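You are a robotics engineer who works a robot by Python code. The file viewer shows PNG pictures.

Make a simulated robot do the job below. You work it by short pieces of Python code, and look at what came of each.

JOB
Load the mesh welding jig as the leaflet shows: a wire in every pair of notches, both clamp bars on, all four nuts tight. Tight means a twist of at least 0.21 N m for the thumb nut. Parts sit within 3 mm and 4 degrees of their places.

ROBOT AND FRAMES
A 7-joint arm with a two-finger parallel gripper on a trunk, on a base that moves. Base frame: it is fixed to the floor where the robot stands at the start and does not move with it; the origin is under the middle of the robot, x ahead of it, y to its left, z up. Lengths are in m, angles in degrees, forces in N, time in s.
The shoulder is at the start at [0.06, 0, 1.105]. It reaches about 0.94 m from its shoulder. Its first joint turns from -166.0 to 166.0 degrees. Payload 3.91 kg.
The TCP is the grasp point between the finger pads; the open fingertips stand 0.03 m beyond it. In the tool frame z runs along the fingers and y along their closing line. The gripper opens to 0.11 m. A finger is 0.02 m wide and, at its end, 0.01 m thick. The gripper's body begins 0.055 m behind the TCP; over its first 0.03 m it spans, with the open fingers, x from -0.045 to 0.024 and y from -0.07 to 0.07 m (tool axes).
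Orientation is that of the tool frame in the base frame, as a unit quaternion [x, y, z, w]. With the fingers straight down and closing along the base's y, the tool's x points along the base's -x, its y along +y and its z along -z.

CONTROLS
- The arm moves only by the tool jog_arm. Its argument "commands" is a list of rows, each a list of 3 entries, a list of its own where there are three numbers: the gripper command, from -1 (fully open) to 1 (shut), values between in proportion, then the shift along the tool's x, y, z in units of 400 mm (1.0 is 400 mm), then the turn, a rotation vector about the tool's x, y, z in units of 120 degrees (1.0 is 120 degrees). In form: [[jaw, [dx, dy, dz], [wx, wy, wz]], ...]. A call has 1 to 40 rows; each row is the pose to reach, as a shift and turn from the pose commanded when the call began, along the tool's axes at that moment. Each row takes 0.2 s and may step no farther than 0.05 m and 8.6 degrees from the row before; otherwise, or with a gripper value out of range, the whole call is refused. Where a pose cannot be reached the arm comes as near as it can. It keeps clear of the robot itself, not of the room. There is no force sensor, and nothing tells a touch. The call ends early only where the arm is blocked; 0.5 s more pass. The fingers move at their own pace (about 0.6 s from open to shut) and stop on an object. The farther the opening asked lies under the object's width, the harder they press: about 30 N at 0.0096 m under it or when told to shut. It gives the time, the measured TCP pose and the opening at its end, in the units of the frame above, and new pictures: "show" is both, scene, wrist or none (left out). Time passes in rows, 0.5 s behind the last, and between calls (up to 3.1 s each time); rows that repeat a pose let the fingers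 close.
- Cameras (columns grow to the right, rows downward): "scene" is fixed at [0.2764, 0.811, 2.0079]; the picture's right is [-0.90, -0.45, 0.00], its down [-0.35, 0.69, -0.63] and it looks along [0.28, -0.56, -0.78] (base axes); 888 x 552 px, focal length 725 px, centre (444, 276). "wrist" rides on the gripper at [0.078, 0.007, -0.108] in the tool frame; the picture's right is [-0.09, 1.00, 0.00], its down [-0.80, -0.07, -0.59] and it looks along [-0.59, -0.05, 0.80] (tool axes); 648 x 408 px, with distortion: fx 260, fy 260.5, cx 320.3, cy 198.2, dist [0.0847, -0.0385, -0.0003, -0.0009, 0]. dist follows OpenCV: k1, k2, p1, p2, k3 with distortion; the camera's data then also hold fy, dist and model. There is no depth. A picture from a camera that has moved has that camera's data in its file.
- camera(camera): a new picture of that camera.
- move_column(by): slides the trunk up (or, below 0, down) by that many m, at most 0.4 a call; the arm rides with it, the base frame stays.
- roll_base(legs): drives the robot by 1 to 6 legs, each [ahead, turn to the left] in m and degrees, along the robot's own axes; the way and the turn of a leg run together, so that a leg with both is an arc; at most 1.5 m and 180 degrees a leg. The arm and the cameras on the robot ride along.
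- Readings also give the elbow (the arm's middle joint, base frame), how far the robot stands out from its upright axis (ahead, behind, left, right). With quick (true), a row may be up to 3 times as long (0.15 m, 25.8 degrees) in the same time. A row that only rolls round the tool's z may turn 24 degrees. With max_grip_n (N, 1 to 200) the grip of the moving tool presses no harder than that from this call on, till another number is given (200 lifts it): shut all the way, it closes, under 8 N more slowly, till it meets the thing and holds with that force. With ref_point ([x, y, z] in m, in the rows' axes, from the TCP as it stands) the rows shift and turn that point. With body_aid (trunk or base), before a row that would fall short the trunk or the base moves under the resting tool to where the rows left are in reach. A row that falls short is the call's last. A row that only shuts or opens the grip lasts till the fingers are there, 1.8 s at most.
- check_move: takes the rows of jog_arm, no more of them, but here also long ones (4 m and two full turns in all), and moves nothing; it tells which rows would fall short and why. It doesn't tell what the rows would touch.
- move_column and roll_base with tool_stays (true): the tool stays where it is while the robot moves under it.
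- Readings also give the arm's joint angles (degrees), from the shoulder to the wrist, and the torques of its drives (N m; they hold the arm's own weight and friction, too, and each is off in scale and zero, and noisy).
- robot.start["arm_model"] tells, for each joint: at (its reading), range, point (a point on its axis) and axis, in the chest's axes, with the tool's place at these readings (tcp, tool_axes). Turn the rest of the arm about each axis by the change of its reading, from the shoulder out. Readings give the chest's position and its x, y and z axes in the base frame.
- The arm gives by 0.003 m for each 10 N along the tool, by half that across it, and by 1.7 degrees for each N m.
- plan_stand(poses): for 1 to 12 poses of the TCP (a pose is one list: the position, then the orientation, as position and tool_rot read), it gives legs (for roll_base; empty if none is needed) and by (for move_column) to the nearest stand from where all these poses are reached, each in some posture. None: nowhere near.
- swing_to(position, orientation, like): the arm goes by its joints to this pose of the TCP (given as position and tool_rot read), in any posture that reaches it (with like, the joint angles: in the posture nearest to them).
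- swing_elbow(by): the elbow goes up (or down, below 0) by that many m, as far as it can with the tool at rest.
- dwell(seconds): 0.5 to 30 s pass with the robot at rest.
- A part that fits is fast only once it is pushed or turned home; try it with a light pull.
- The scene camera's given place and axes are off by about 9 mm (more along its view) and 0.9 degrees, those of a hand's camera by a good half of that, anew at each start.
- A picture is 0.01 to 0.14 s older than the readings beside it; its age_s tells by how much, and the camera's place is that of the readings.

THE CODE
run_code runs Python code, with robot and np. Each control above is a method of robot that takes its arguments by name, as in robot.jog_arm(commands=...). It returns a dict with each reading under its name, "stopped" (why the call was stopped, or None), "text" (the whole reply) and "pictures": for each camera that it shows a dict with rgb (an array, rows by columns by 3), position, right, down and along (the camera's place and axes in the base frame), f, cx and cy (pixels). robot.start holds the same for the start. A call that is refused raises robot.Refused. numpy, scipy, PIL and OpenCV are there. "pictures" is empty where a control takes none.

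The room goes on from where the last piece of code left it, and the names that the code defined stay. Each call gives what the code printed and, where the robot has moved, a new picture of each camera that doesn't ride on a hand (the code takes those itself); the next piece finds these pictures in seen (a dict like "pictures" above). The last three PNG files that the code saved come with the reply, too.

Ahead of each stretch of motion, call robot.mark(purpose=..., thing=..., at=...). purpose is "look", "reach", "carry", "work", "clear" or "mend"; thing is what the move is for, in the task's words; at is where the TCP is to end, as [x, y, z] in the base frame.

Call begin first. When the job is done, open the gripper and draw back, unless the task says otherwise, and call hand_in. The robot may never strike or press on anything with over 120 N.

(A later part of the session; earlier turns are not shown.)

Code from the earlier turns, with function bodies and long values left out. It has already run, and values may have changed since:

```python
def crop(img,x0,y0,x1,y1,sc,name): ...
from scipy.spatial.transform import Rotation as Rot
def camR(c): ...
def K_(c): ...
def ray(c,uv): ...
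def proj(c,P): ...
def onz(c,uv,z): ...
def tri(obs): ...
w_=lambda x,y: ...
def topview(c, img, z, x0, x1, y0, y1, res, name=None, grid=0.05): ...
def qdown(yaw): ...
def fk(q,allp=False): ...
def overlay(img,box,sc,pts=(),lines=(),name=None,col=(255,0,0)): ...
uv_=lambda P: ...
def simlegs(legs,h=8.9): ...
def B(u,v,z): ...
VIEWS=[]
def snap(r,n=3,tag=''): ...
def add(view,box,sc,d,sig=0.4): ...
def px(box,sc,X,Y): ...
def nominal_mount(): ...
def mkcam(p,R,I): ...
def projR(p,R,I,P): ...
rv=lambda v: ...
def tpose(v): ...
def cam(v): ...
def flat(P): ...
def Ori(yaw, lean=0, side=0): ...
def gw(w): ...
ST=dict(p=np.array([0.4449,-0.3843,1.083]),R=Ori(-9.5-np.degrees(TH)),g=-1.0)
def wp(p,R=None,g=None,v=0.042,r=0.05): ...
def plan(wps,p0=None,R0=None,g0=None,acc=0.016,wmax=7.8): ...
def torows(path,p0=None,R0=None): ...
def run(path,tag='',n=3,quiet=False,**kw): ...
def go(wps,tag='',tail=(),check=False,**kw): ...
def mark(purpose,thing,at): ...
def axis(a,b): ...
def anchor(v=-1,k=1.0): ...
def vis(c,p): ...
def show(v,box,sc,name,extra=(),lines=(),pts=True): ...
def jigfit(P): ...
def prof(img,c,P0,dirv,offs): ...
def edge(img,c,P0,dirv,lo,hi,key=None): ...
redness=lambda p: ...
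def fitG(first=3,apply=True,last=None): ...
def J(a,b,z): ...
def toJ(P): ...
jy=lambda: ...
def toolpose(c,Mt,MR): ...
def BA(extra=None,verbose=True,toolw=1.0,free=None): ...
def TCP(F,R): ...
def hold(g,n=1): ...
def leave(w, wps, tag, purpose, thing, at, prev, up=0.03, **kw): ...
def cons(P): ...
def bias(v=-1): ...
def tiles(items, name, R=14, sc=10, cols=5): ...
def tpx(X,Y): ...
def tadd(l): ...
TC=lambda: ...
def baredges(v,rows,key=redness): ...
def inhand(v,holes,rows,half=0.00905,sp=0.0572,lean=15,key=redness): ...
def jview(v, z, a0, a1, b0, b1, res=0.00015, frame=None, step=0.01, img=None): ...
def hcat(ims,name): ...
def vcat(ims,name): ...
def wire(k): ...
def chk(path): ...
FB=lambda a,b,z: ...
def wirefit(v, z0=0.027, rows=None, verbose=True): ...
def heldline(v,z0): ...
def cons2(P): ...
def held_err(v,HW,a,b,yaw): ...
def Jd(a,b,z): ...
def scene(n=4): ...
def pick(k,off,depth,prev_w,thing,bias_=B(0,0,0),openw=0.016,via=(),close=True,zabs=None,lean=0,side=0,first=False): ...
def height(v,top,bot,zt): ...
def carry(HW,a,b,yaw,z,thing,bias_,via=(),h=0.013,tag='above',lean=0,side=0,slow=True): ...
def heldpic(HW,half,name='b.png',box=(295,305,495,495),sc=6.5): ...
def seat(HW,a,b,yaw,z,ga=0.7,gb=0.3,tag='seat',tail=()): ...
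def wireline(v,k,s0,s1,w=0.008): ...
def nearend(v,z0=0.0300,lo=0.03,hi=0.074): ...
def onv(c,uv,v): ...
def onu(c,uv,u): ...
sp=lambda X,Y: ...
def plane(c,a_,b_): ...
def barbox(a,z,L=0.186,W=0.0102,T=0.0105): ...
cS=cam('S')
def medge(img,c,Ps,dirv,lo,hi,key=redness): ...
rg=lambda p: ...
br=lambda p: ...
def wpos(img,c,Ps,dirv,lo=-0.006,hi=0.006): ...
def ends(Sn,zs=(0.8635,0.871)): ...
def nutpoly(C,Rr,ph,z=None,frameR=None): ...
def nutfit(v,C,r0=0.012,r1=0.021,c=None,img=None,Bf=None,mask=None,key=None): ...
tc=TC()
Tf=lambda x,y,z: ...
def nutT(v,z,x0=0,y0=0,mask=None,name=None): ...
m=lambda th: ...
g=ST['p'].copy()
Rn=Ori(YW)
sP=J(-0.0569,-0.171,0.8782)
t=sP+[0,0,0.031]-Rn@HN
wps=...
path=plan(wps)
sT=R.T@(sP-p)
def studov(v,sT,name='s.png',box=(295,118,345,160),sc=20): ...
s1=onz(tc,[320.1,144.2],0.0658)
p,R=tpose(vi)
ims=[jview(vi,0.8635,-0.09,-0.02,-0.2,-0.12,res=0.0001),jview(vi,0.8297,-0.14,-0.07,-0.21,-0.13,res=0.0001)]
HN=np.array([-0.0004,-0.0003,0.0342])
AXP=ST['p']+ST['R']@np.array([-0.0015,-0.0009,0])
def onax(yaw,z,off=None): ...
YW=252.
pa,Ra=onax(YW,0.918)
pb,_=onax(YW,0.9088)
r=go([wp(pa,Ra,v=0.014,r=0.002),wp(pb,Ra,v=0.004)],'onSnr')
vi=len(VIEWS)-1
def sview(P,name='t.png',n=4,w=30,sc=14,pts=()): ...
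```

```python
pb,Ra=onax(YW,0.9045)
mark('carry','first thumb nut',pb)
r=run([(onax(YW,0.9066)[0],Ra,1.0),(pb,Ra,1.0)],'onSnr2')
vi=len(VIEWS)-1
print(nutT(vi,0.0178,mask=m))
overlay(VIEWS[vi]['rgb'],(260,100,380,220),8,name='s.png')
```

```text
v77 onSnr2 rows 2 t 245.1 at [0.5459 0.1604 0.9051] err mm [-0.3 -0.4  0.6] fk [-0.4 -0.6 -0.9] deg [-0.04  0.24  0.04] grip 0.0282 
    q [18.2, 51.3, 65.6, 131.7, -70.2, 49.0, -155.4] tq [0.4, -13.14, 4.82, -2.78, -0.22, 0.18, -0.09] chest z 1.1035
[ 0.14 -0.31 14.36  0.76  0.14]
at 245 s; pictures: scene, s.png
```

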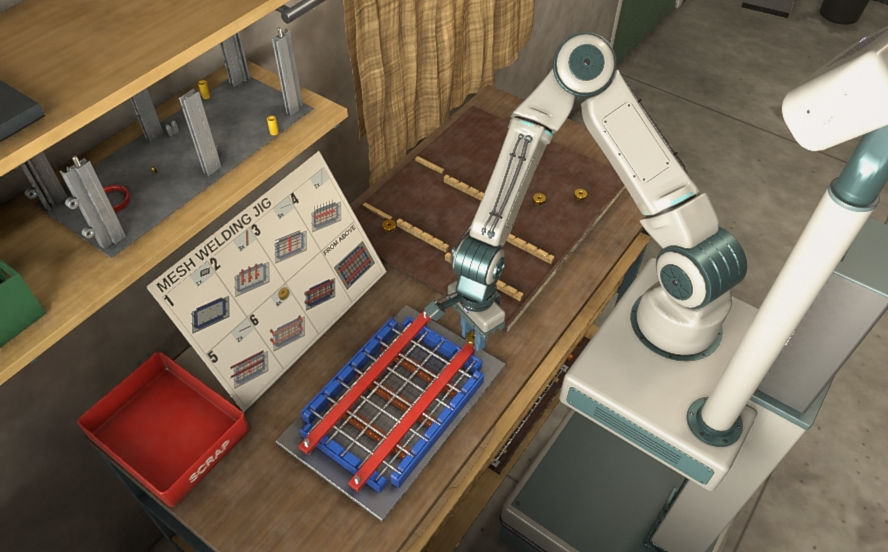

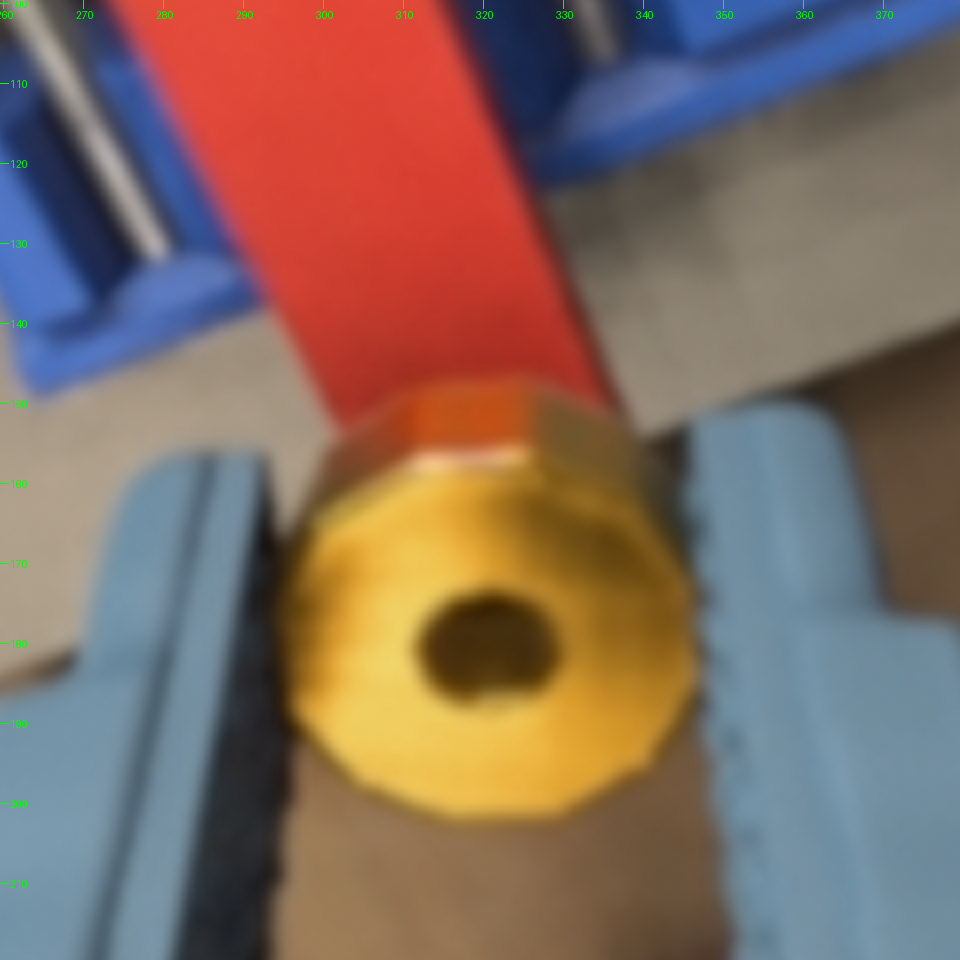

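```python
pb,Ra=onax(YW,0.8997)
mark('carry','first thumb nut',pb)
r=run([(onax(YW,0.902)[0],Ra,1.0),(pb,Ra,1.0)],'onSnr3')
vi=len(VIEWS)-1
print(nutT(vi,0.0178,mask=m))
hcat([overlay(VIEWS[v]['rgb'],(260,100,380,220),6) for v in (vi-1,vi)],'s.png')
```

```text
v78 onSnr3 rows 2 t 245.7 at [0.5462 0.1619 0.9031] err mm [0.  1.2 3.4] fk [-0.2  0.2  2.7] deg [-0.02  0.11 -0.1 ] grip 0.0282 
    q [17.8, 51.5, 65.1, 131.5, -70.7, 48.8, -155.0] tq [-0.26, -10.22, 2.71, -1.99, -0.22, -0.16, -0.12] chest z 1.1044
[-0.18 -0.3  14.01  1.29  0.11]
at 246 s; pictures: scene, s.png
```

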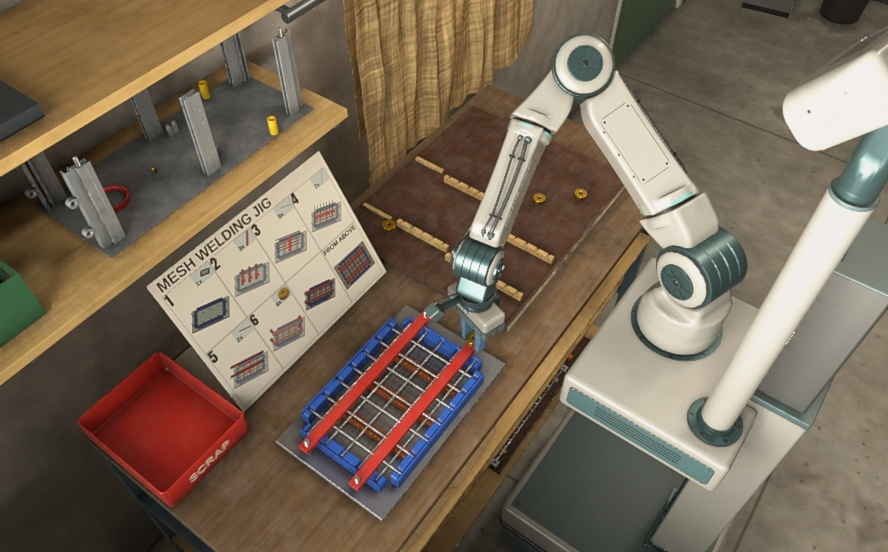

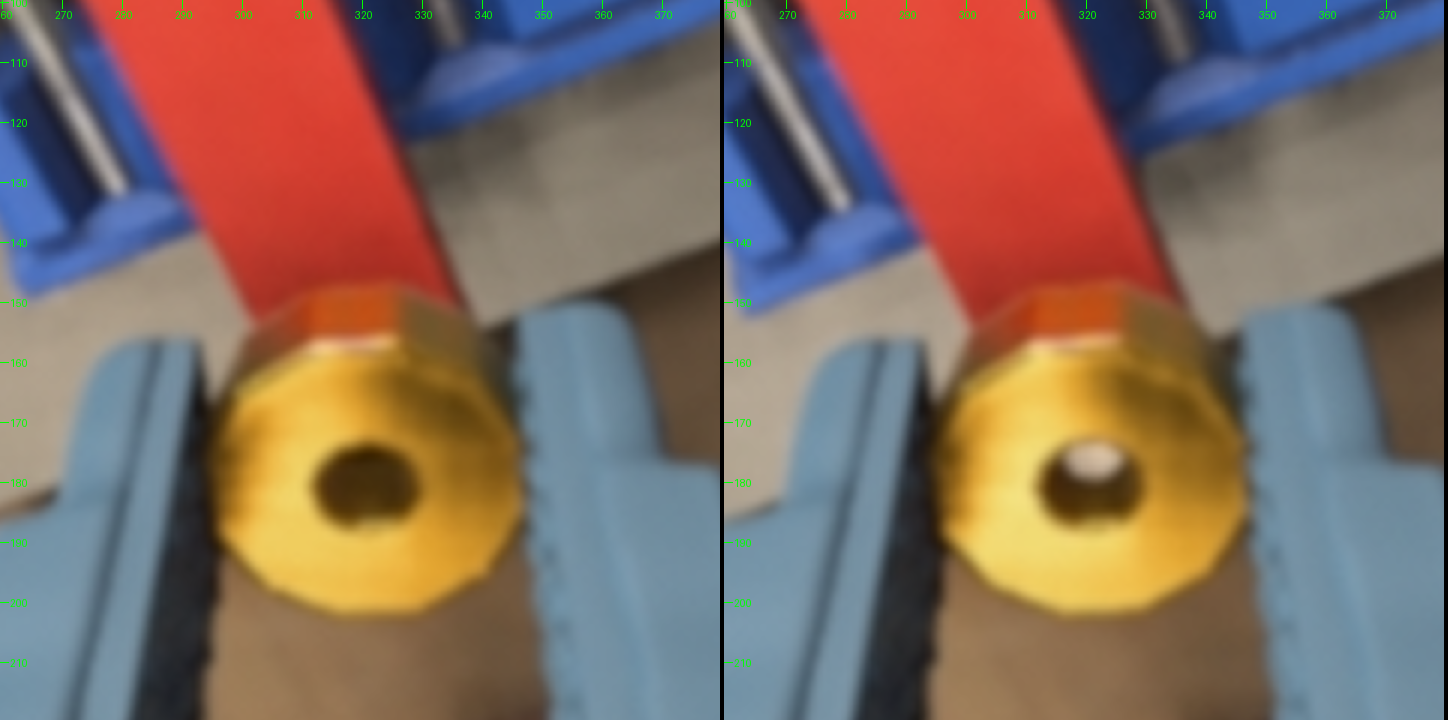

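```python
def rollprof(total,vmax=23.5,acc=9.0):
    total=float(total); s=np.sign(total); A=abs(total)
    for n in range(1,60):
        v=np.array([min(vmax,acc*(i+1),acc*(n-i)) for i in range(n)])
        if v.sum()>=A-1e-9: break
    return s*np.cumsum(v*A/v.sum())
NS={'yaw':YW,'turned':0.}
def strokepath(cw,z,g,yaw0=None,z0=None):
    yaw0=NS['yaw'] if yaw0 is None else yaw0
    p=AXP.copy(); p[2]=z
    return [(p.copy(),Ori(yaw0-a),g) for a in rollprof(cw,acc=8.0)]
def report(v=-1):
    c=VIEWS[v]; p,R=tpose(v%len(VIEWS)); pf,Rf=fk(c['q'])
    yawerr=np.degrees(Rot.from_matrix(c['cmd'][1].T@R).as_rotvec())[2]
    print('   z %.4f cmd %.4f  cw-lag %.2f  j7 %.1f tq7 %.2f  grip %.4f'%(p[2],c['cmd'][0][2],-yawerr,c['q'][6],c['tq'][6],c['g']))
mark('work','first thumb nut',[AXP[0],AXP[1],0.898])
path=strokepath(150,0.8997,1.0)
r=run(path,'turn1a'); NS['yaw']-=150; NS['turned']+=150; report()
vi=len(VIEWS)-1; print(nutT(vi,0.0178,mask=m))
hcat([overlay(VIEWS[v]['rgb'],(260,100,380,220),6) for v in (vi-1,vi)],'s.png')
```

```text
v79 turn1a rows 9 t 247.9 at [0.5463 0.1613 0.9025] err mm [0.5 0.8 2.8] fk [0.7 0.5 2.5] deg [ 0.09 -0.32  0.05] grip 0.0282 
    q [-0.6, 34.6, 40.2, 131.8, -49.1, 29.2, -22.1] tq [-0.21, -10.82, 1.0, -1.27, 0.11, 0.08, -0.08] chest z 1.1036
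   z 0.9025 cmd 0.8997  cw-lag 0.05  j7 -22.1 tq7 -0.08  grip 0.0282
[-0.69 -0.38 14.34  0.53  0.09]
at 248 s; pictures: scene, s.png
```

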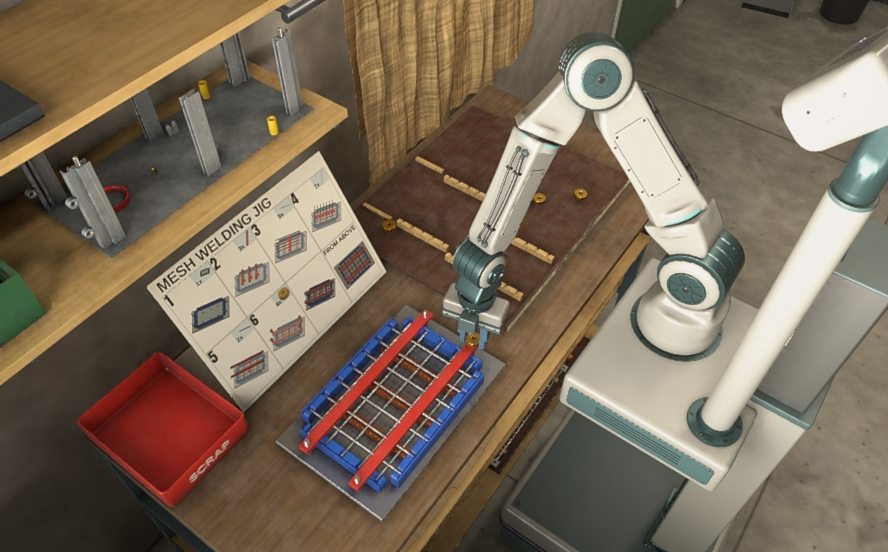

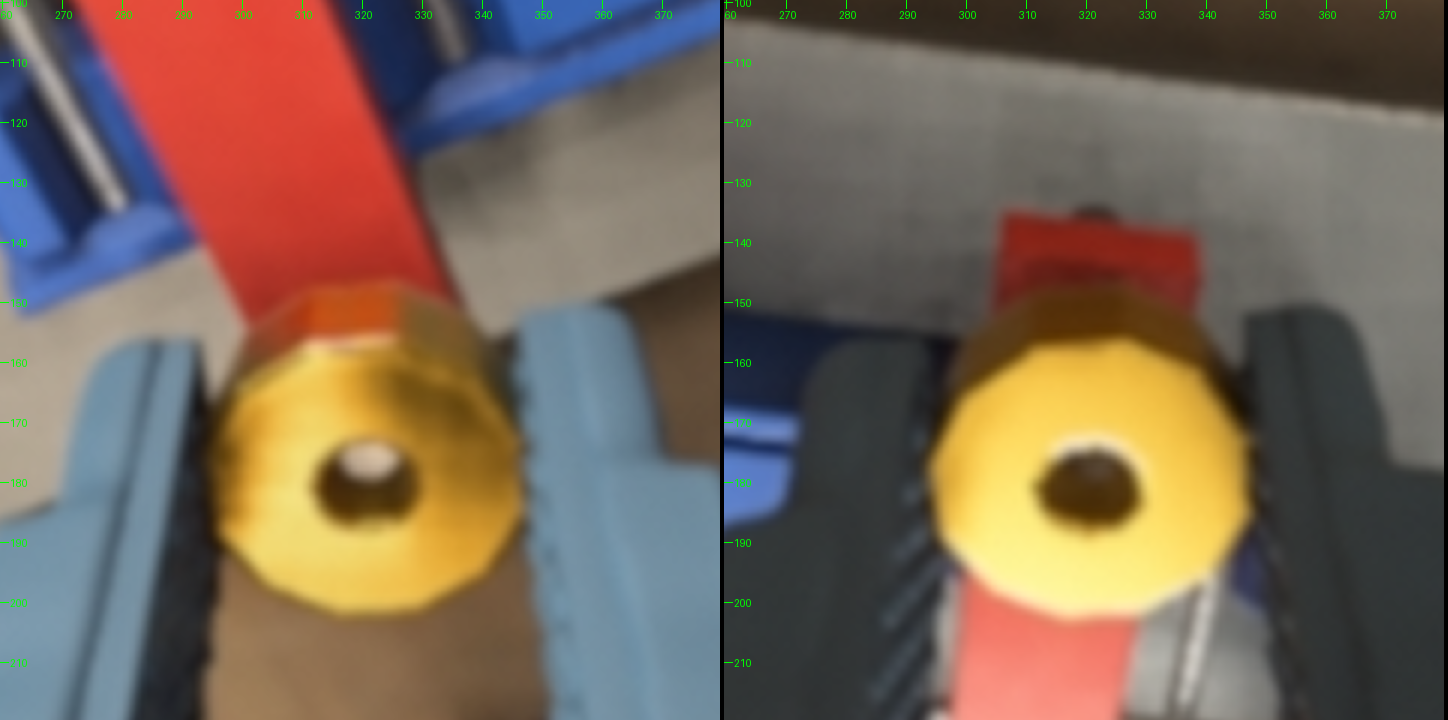

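```python
print([l for l in r['text'].split('\n') if 'allow' in l])
path=strokepath(210,0.8997,1.0)
print(robot.check_move(commands=torows(path))['text'])
r=run(path,'turn1b'); NS['yaw']-=210; NS['turned']+=210; report()
print([l for l in r['text'].split('\n') if 'allow' in l])
vi=len(VIEWS)-1; print(nutT(vi,0.0178,mask=m))
hcat([overlay(VIEWS[v]['rgb'],(260,100,380,220),6) for v in (78,vi)],'s.png')
```

```text
["joints allow a turn about the tool's z of: [300.0, -170.0]"]
every row is in reach
v80 turn1b rows 11 t 250.4 at [0.5458 0.1609 0.9016] err mm [-0.   0.5  1.9] fk [0.4 0.  1.8] deg [-0.02  0.19 -0.2 ] grip 0.0282 
    q [-45.3, 28.6, -11.7, 131.6, 15.9, 21.2, 127.7] tq [0.36, -12.59, -1.8, -3.44, -0.02, -0.11, -0.07] chest z 1.1041
   z 0.9016 cmd 0.8997  cw-lag -0.20  j7 127.7 tq7 -0.07  grip 0.0282
["joints allow a turn about the tool's z of: [90.0, -360.0]"]
[-0.32 -0.36 13.97  0.67  0.1 ]
at 250 s; pictures: scene, s.png
```

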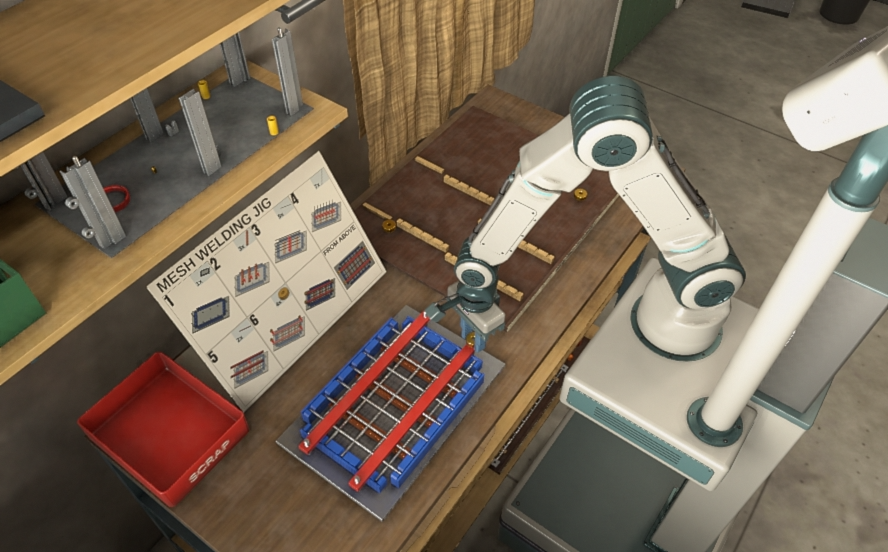

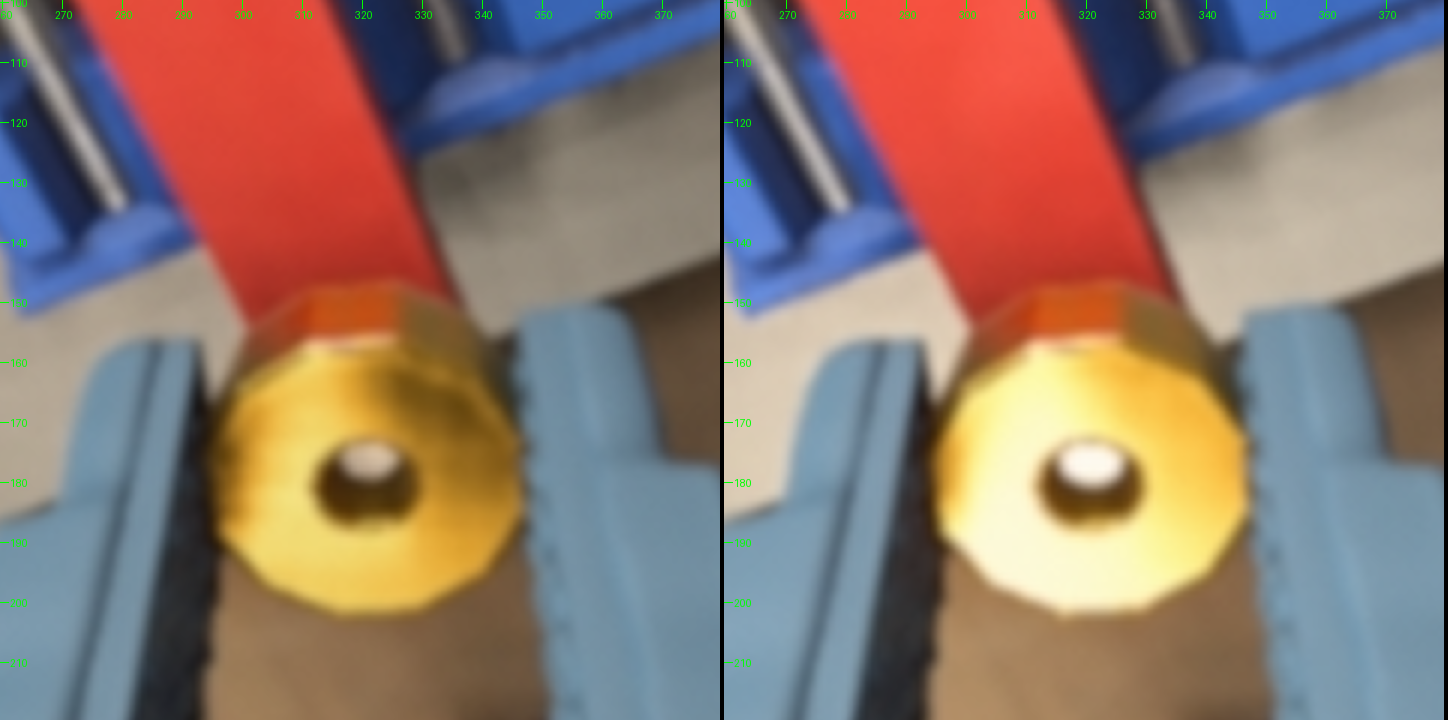

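```python
GO=gw(0.039); GL=gw(0.0255)
def regrip(back,z,gclose):
    p=AXP.copy(); p[2]=z; y0=NS['yaw']
    path=[(p.copy(),Ori(y0),GO),(p.copy(),Ori(y0),GO)]
    path+=strokepath(-back,z,GO,y0); NS['yaw']=y0+back
    path+=[(p.copy(),Ori(NS['yaw']),gclose)]
    return path
mark('work','first thumb nut',[AXP[0],AXP[1],0.898])
path=regrip(360,0.9012,GL)
r=run(path,'regrip2'); report()
print([l for l in r['text'].split('\n') if 'allow' in l])
vi=len(VIEWS)-1; print(nutT(vi,0.0178,mask=m))
hcat([overlay(VIEWS[v]['rgb'],(260,100,380,220),6) for v in (vi-1,vi)],'s.png')
```

```text
v81 regrip2 rows 21 t 255.2 at [0.5459 0.1615 0.901 ] err mm [ 0.1  1.1 -0.2] fk [ 0.2 -0.1 -0.6] deg [0.16 0.07 0.2 ] grip 0.0288 
    q [18.4, 52.3, 65.8, 131.8, -71.6, 49.3, -154.6] tq [0.24, -13.68, 4.39, -2.35, -0.35, -0.02, -0.08] chest z 1.1036
   z 0.9010 cmd 0.9012  cw-lag 0.20  j7 -154.6 tq7 -0.08  grip 0.0288
["joints allow a turn about the tool's z of: [360.0, -20.0]"]
[-0.32 -0.36 14.08  0.61  0.1 ]
at 255 s; pictures: scene, s.png
```

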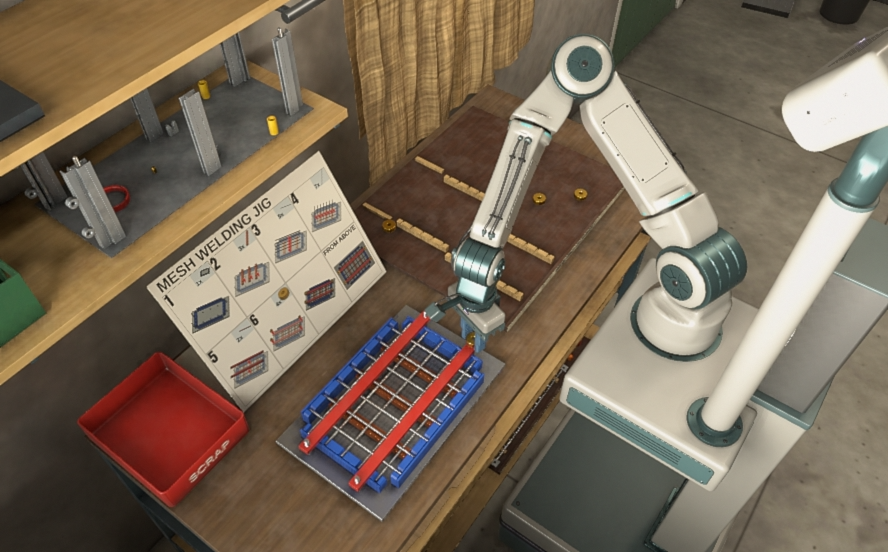

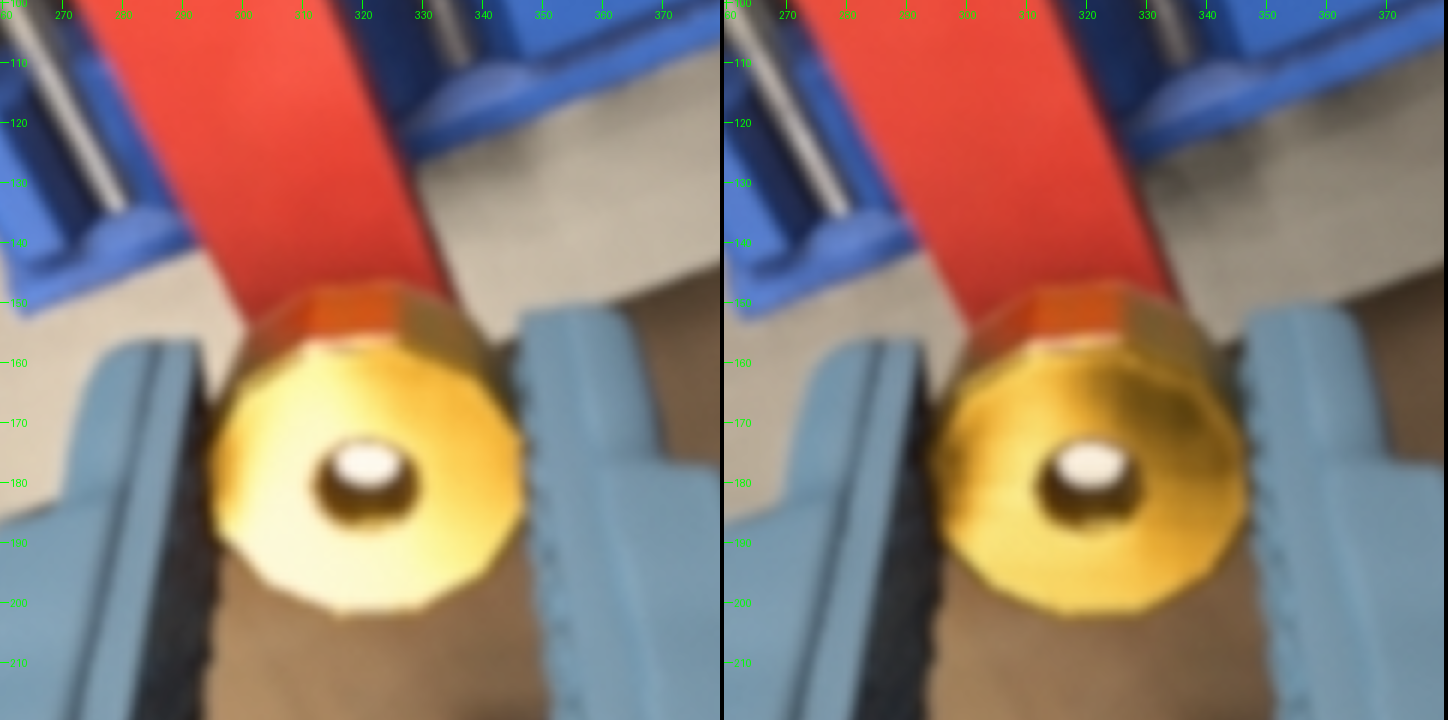

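```python
path=strokepath(360,0.8997,GL)
r=run(path,'turn2'); NS['yaw']-=360; NS['turned']+=360; report()
vi=len(VIEWS)-1; print(nutT(vi,0.0178,mask=m))
hcat([overlay(VIEWS[v]['rgb'],(260,100,380,220),6) for v in (80,vi)],'s.png')
```

```text
v82 turn2 rows 18 t 259.2 at [0.5457 0.1611 0.9   ] err mm [-0.   0.6  0.3] fk [-0.3  1.1  0.8] deg [ 0.3  -0.14 -0.2 ] grip 0.0288 
    q [-43.8, 28.7, -10.0, 132.0, 14.7, 19.9, 128.8] tq [0.04, -13.7, -2.16, -2.25, -0.09, 0.62, -0.08] chest z 1.106
   z 0.9000 cmd 0.8997  cw-lag -0.20  j7 128.8 tq7 -0.08  grip 0.0288
[-0.71 -0.4  14.11  0.46  0.1 ]
at 259 s; pictures: scene, s.png
```

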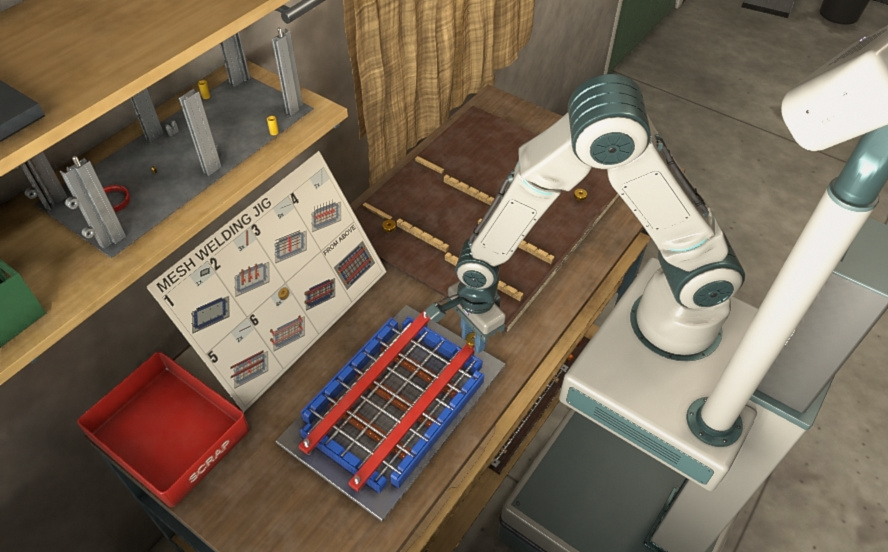

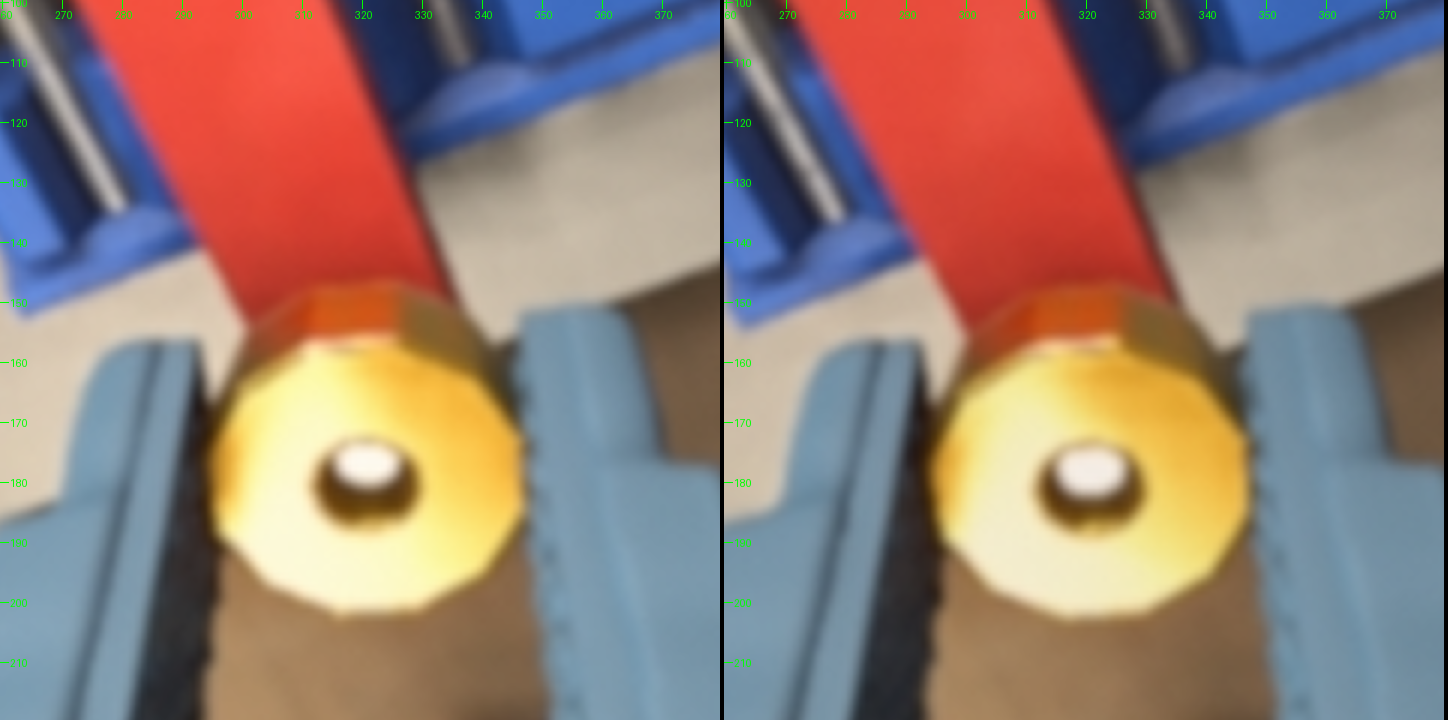

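```python
path=regrip(360,0.8998,GL)
path+=strokepath(210,0.8985,GL)
r=run(path,'turn3a'); NS['yaw']-=210; NS['turned']+=210; report()
vi=len(VIEWS)-1; x=nutT(vi,0.0178,mask=m); print(x)
if r['joint torques'][6]<0.03 and abs(x[3])<3:
    r=run(strokepath(150,0.8984,GL),'turn3b'); NS['yaw']-=150; NS['turned']+=150; report()
    vi=len(VIEWS)-1; print(nutT(vi,0.0178,mask=m))
hcat([overlay(VIEWS[v]['rgb'],(260,100,380,220),6) for v in (82,vi)],'s.png'); print(NS)
```

```text
v83 turn3a rows 32 t 266.8 at [0.5462 0.1617 0.8992] err mm [0.5 1.3 0.7] fk [0.5 0.7 0.1] deg [ 0.05 -0.15 -0.1 ] grip 0.0287 
    q [-11.4, 31.3, 27.3, 131.8, -36.1, 23.8, 26.3] tq [0.71, -12.18, 0.15, -1.7, 0.06, 0.87, -0.12] chest z 1.1038
   z 0.8992 cmd 0.8985  cw-lag -0.10  j7 26.3 tq7 -0.12  grip 0.0287
[-0.36 -0.1  14.85 -0.7   0.07]
v84 turn3b rows 9 t 268.9 at [0.546  0.1606 0.8993] err mm [0.2 0.1 0.9] fk [-0.8 -0.3 -0.2] deg [-0.04  0.05 -0.12] grip 0.0287 
    q [-43.4, 28.9, -9.4, 131.8, 13.1, 20.2, 130.3] tq [0.0, -13.19, -2.1, -4.16, 0.0, 0.1, -0.06] chest z 1.1045
   z 0.8993 cmd 0.8984  cw-lag -0.12  j7 130.3 tq7 -0.06  grip 0.0287
[-0.45 -0.42 14.06 -0.58  0.1 ]
{'yaw': -108.0, 'turned': 1080.0}
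at 269 s; pictures: scene, s.png
```

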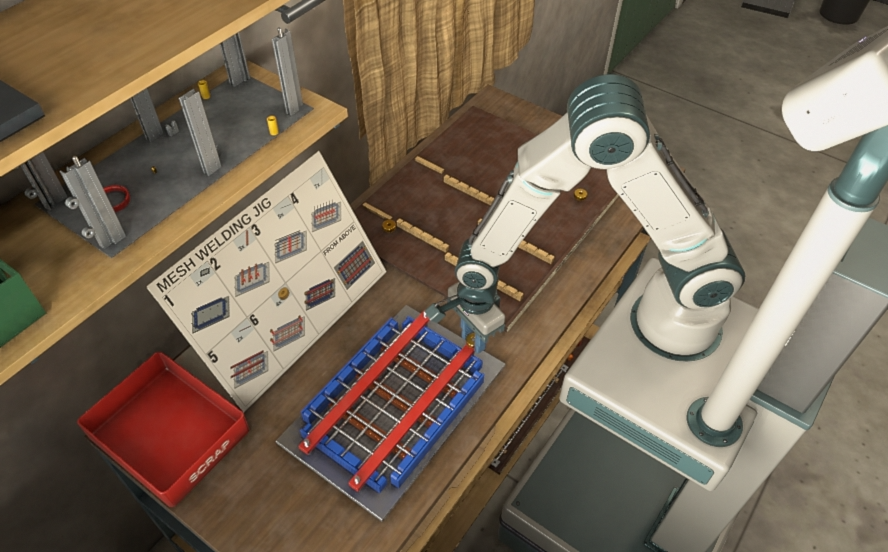

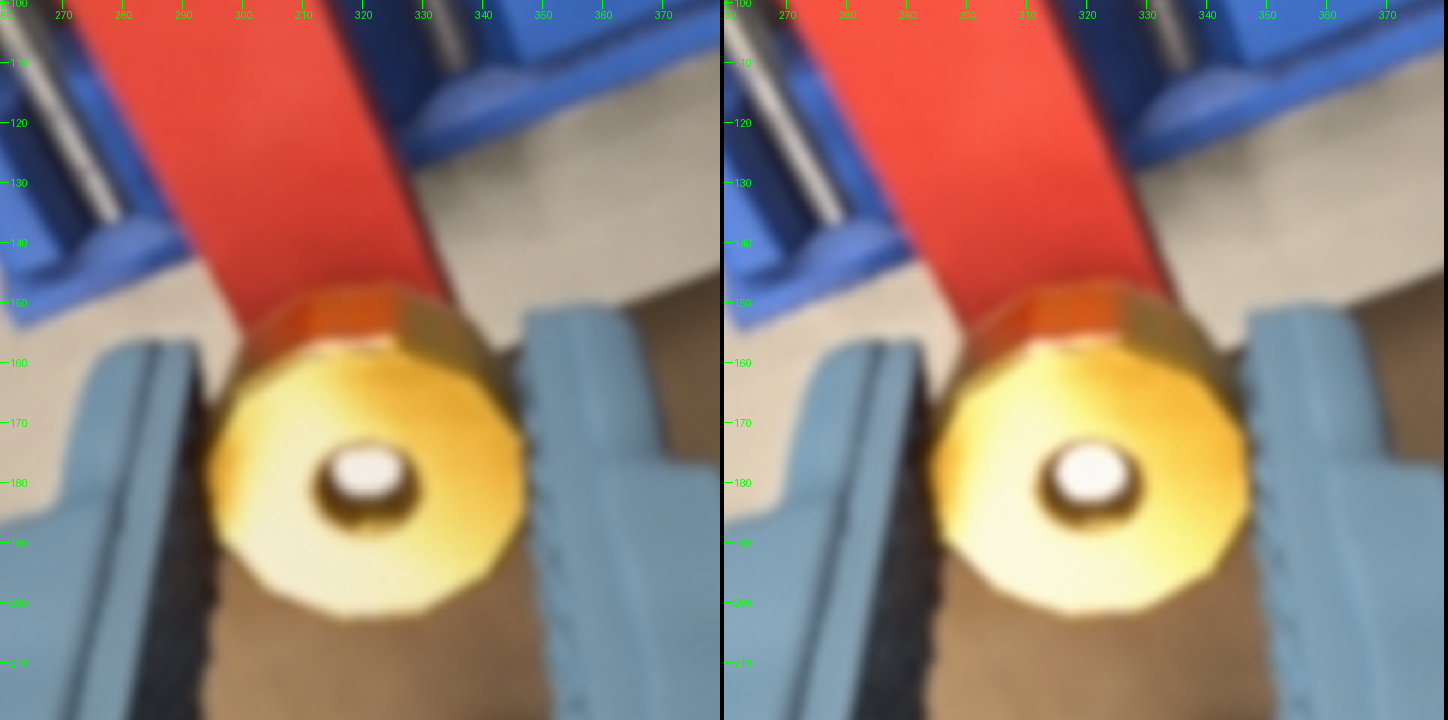

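```python
def step(cw,z,g,tag='step'):
    global r,vi
    r=run(strokepath(cw,z,g),tag,quiet=True); NS['yaw']-=cw; NS['turned']+=cw
    vi=len(VIEWS)-1; x=nutT(vi,0.0178,mask=m); print('v%d turned %d'%(vi,NS['turned']),x,end=''); report(); return r['joint torques'][6],x
path=regrip(360,0.8987,GL)+strokepath(90,0.898,GL)
r=run(path,'turn4a'); NS['yaw']-=90; NS['turned']+=90; report()
vi=len(VIEWS)-1; x=nutT(vi,0.0178,mask=m); print(x); tq=r['joint torques'][6]
for k in range(3):
    if tq>0.0 or abs(x[3])>3: break
    tq,x=step(90,0.8977-0.0002*k,GL)
hcat([overlay(VIEWS[v]['rgb'],(260,100,380,220),6) for v in (vi-1,vi)],'s.png'); print(NS)
print(robot.camera(camera='wrist')['text'][:600])
```

```text
v85 turn4a rows 27 t 275.7 at [0.5453 0.1617 0.8996] err mm [-0.4  1.3  1.6] fk [-1.2  0.7  0.9] deg [ 0.21 -0.11 -0.18] grip 0.0289 
    q [9.9, 42.2, 53.5, 132.0, -62.5, 37.3, -70.7] tq [1.55, -13.4, 2.17, -1.88, -0.16, 0.71, -0.17] chest z 1.1042
   z 0.8996 cmd 0.8980  cw-lag -0.18  j7 -70.7 tq7 -0.17  grip 0.0289
[ 1.32 -0.83 14.13  2.74  0.35]
v86 turned 1260 [-0.05 -0.08 14.51 -0.43  0.09]   z 0.8987 cmd 0.8977  cw-lag -0.16  j7 3.5 tq7 -0.08  grip 0.0289
v87 turned 1350 [ 0.21  0.06 14.67 -2.03  0.17]   z 0.8981 cmd 0.8975  cw-lag -0.51  j7 70.3 tq7 -0.09  grip 0.0288
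v88 turned 1440 [-0.07 -0.37 13.99 -0.82  0.07]   z 0.8982 cmd 0.8973  cw-lag -0.28  j7 131.9 tq7 -0.12  grip 0.0288
{'yaw': -108.0, 'turned': 1440.0}
taken
at 280 s; pictures: scene, s.png
```

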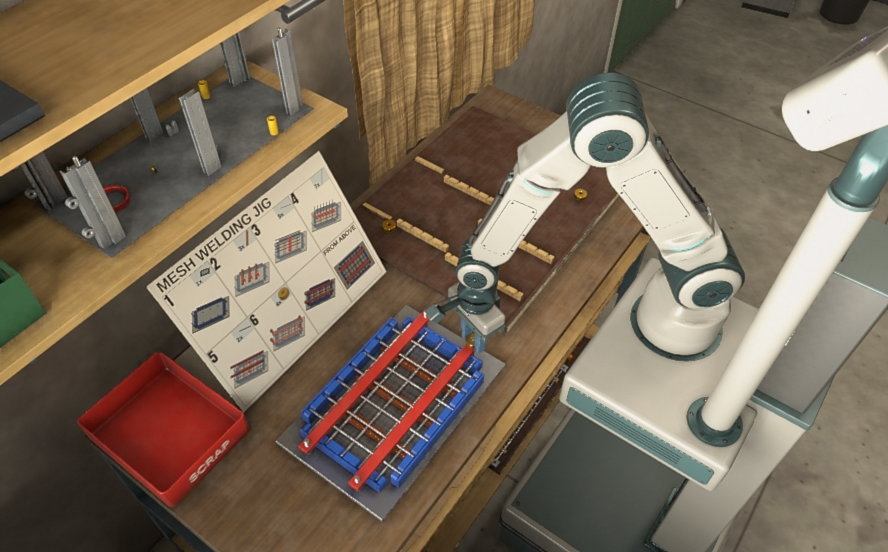

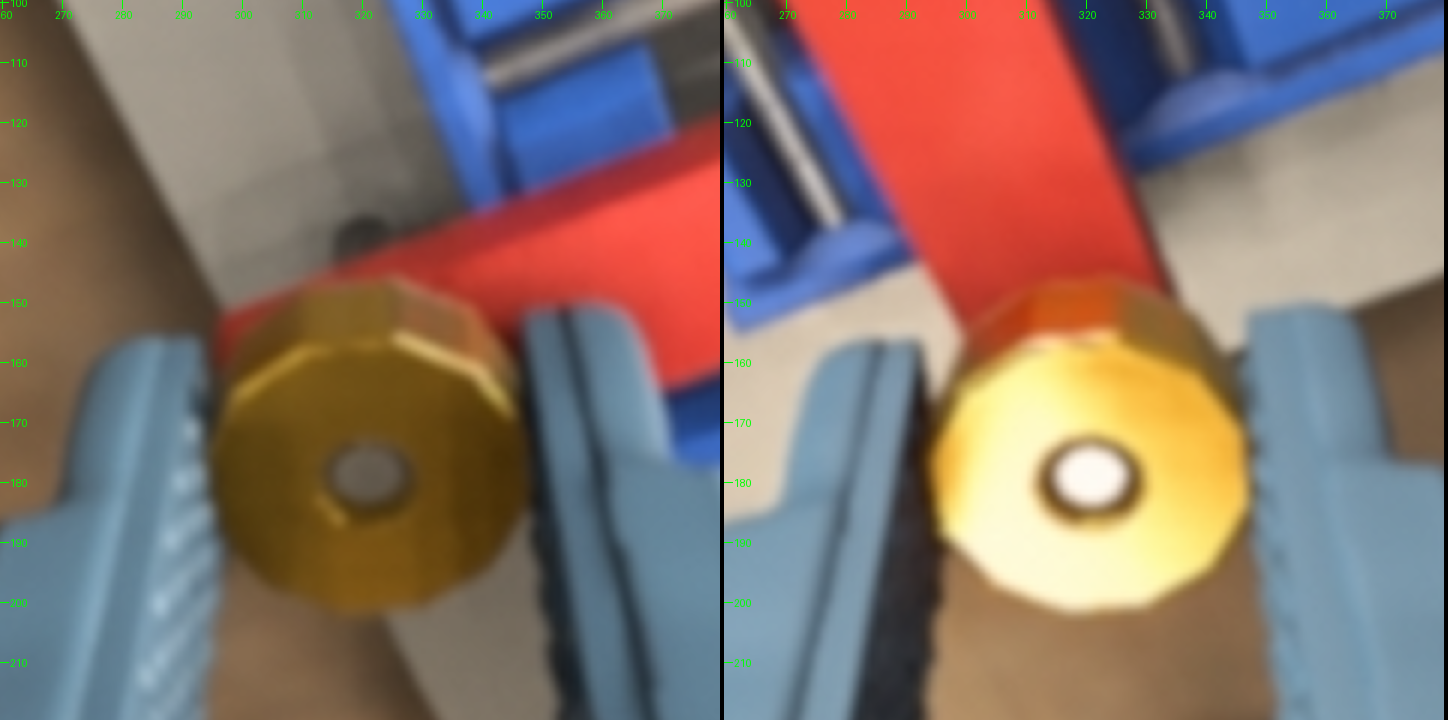

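```python
print([l for l in r['text'].split('\n') if 'allow' in l])
tq,x=step(60,0.8972,GL)
print([l for l in r['text'].split('\n') if 'allow' in l], r['joint angles'], r['joint torques'])
hcat([overlay(VIEWS[v]['rgb'],(260,100,380,220),6) for v in (vi-1,vi)],'s.png'); print(NS)
```

```text
["joints allow a turn about the tool's z of: [90.0, -360.0]"]
v89 turned 1500 [ 0.75 -0.67 14.33 -0.6   0.23]   z 0.8983 cmd 0.8972  cw-lag 0.14  j7 161.0 tq7 -0.02  grip 0.0286
["joints allow a turn about the tool's z of: [30.0, -360.0]"] [-63.8, 33.0, -33.3, 132.1, 44.4, 25.8, 161.0] [1.48, -12.11, -4.25, -2.47, -0.33, 0.37, -0.02]
{'yaw': -168.0, 'turned': 1500.0}
at 282 s; pictures: scene, s.png
```

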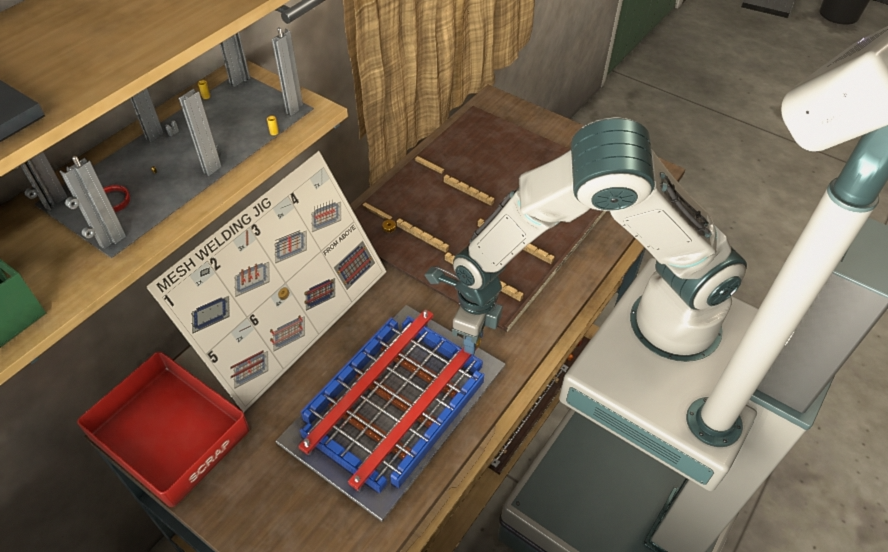

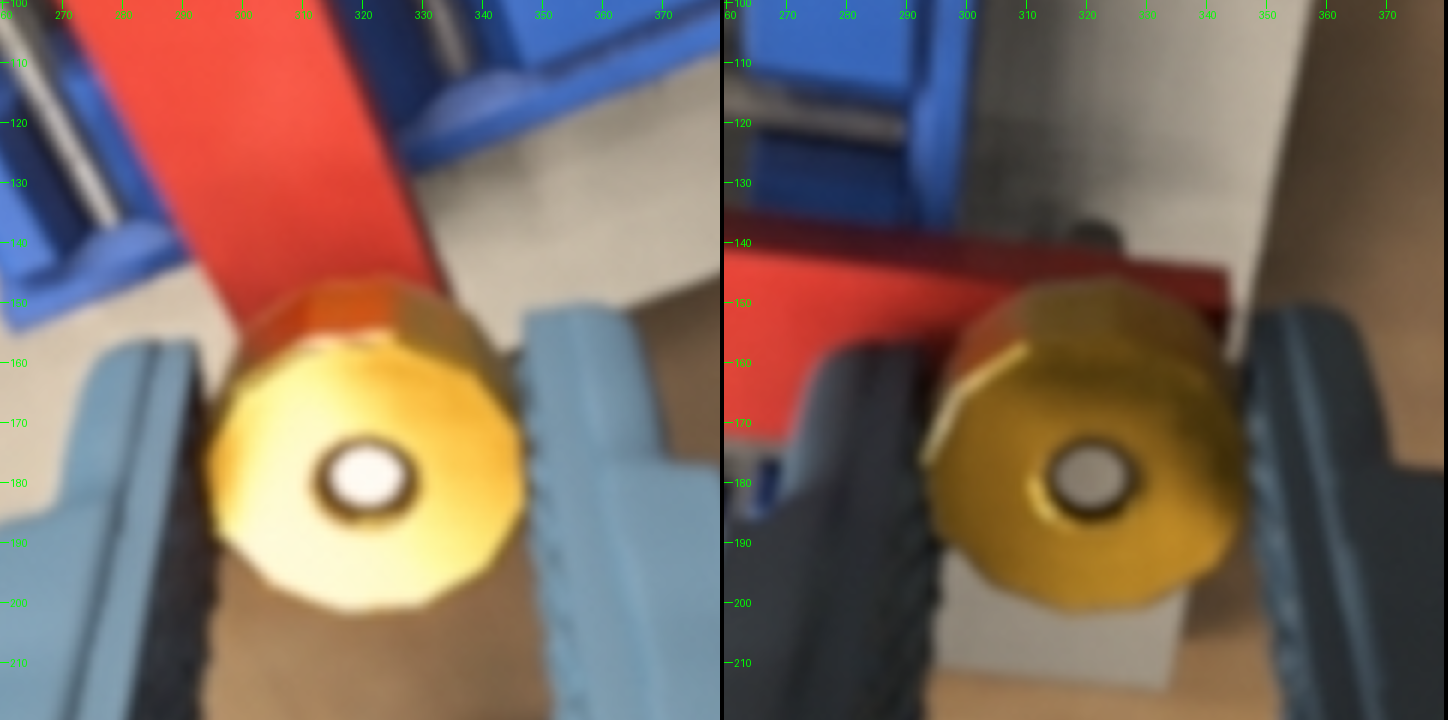

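```python
GM=gw(0.0242)
path=regrip(360,0.8977,GM)+strokepath(30,0.8975,GM)
r=run(path,'turn5a'); NS['yaw']-=30; NS['turned']+=30; report()
vi=len(VIEWS)-1; x=nutT(vi,0.0178,mask=m); print(x); tq=r['joint torques'][6]
for k in range(4):
    if tq>0.03: break
    tq,x=step(30,0.8974,GM)
hcat([overlay(VIEWS[v]['rgb'],(260,100,380,220),6) for v in (vi-1,vi)],'s.png'); print(NS)
```

```text
v90 turn5a rows 24 t 287.6 at [0.5458 0.1608 0.899 ] err mm [0.  0.3 1.5] fk [-0.3  0.   0.7] deg [0.05 0.11 0.14] grip 0.0282 
    q [1.9, 36.8, 43.2, 131.7, -52.8, 30.8, -79.2] tq [0.65, -12.8, 2.25, -3.42, 0.02, 0.0, -0.06] chest z 1.1043
   z 0.8990 cmd 0.8975  cw-lag 0.14  j7 -79.2 tq7 -0.06  grip 0.0282
[ 0.98 -0.8  13.99 -0.11  0.35]
v91 turned 1560 [ -0.36  -0.44  14.65 -12.28   0.19]   z 0.8987 cmd 0.8974  cw-lag -0.02  j7 -55.0 tq7 0.08  grip 0.0296
{'yaw': 132.0, 'turned': 1560.0}
at 288 s; pictures: scene, s.png
```

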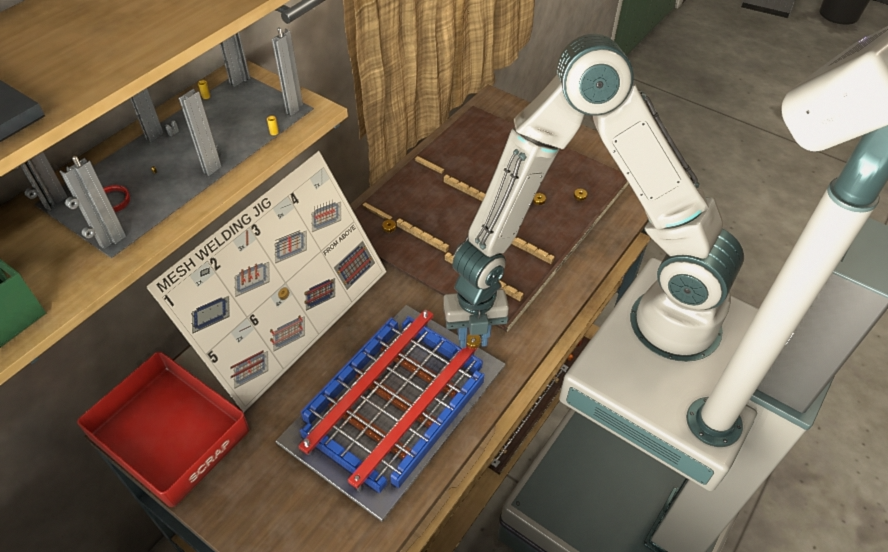

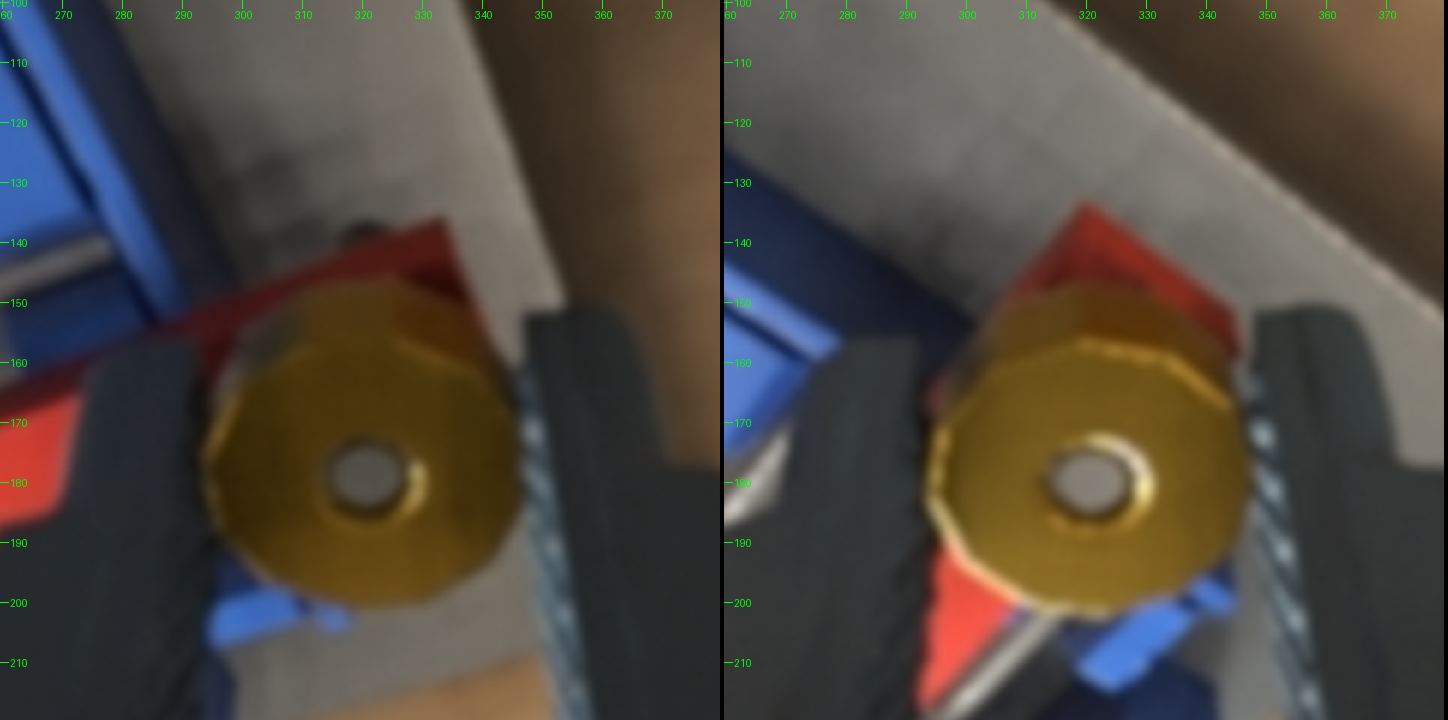

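```python
path=hold(1.0)+strokepath(24,0.8975,1.0)
r=run(path,'tight1'); NS['yaw']-=24; NS['turned']+=24; report()
vi=len(VIEWS)-1; x=nutT(vi,0.0183,mask=m); print(x)
hcat([overlay(VIEWS[v]['rgb'],(260,100,380,220),6) for v in (vi-1,vi)],'s.png'); print(NS)
Sn=scene(6); ims=[]
for a in (0.0569,-0.0569):
    c=proj(cS,J(a,0.171,0.87)); box=(int(c[0])-22,int(c[1])-18,int(c[0])+22,int(c[1])+26)
    ims.append(overlay(Sn,box,14,pts=[proj(cS,J(a,0.171,z)) for z in (0.8782,0.8635)],lines=barbox(a,0.8635,L=0.184),col=(0,255,255)))
hcat(ims,'t.png'); ends(Sn,(0.8635,0.8635))
```

```text
v92 tight1 rows 4 t 289.8 at [0.546  0.1601 0.8978] err mm [ 0.2 -0.3  0.3] fk [-0.1 -0.3  0.2] deg [ 0.35 -0.05  0.45] grip 0.0284 
    q [-8.6, 32.2, 30.3, 132.0, -39.8, 24.4, -37.1] tq [1.87, -12.88, -0.37, -1.78, 0.39, 0.73, 0.28] chest z 1.1043
   z 0.8978 cmd 0.8975  cw-lag 0.45  j7 -37.1 tq7 0.28  grip 0.0284
[-0.91 -0.33 14.42  0.01  0.17]
{'yaw': 108.0, 'turned': 1584.0}
R1 [[11.02, 10.85], [10.34, 10.3], [-8.94, -8.1], [182.76, 182.7]]
R2 [[15.85, 14.55], [12.67, 14.05], [-6.83, -5.45], [180.5, 179.7]]
at 290 s; pictures: scene, s.png, t.png
```

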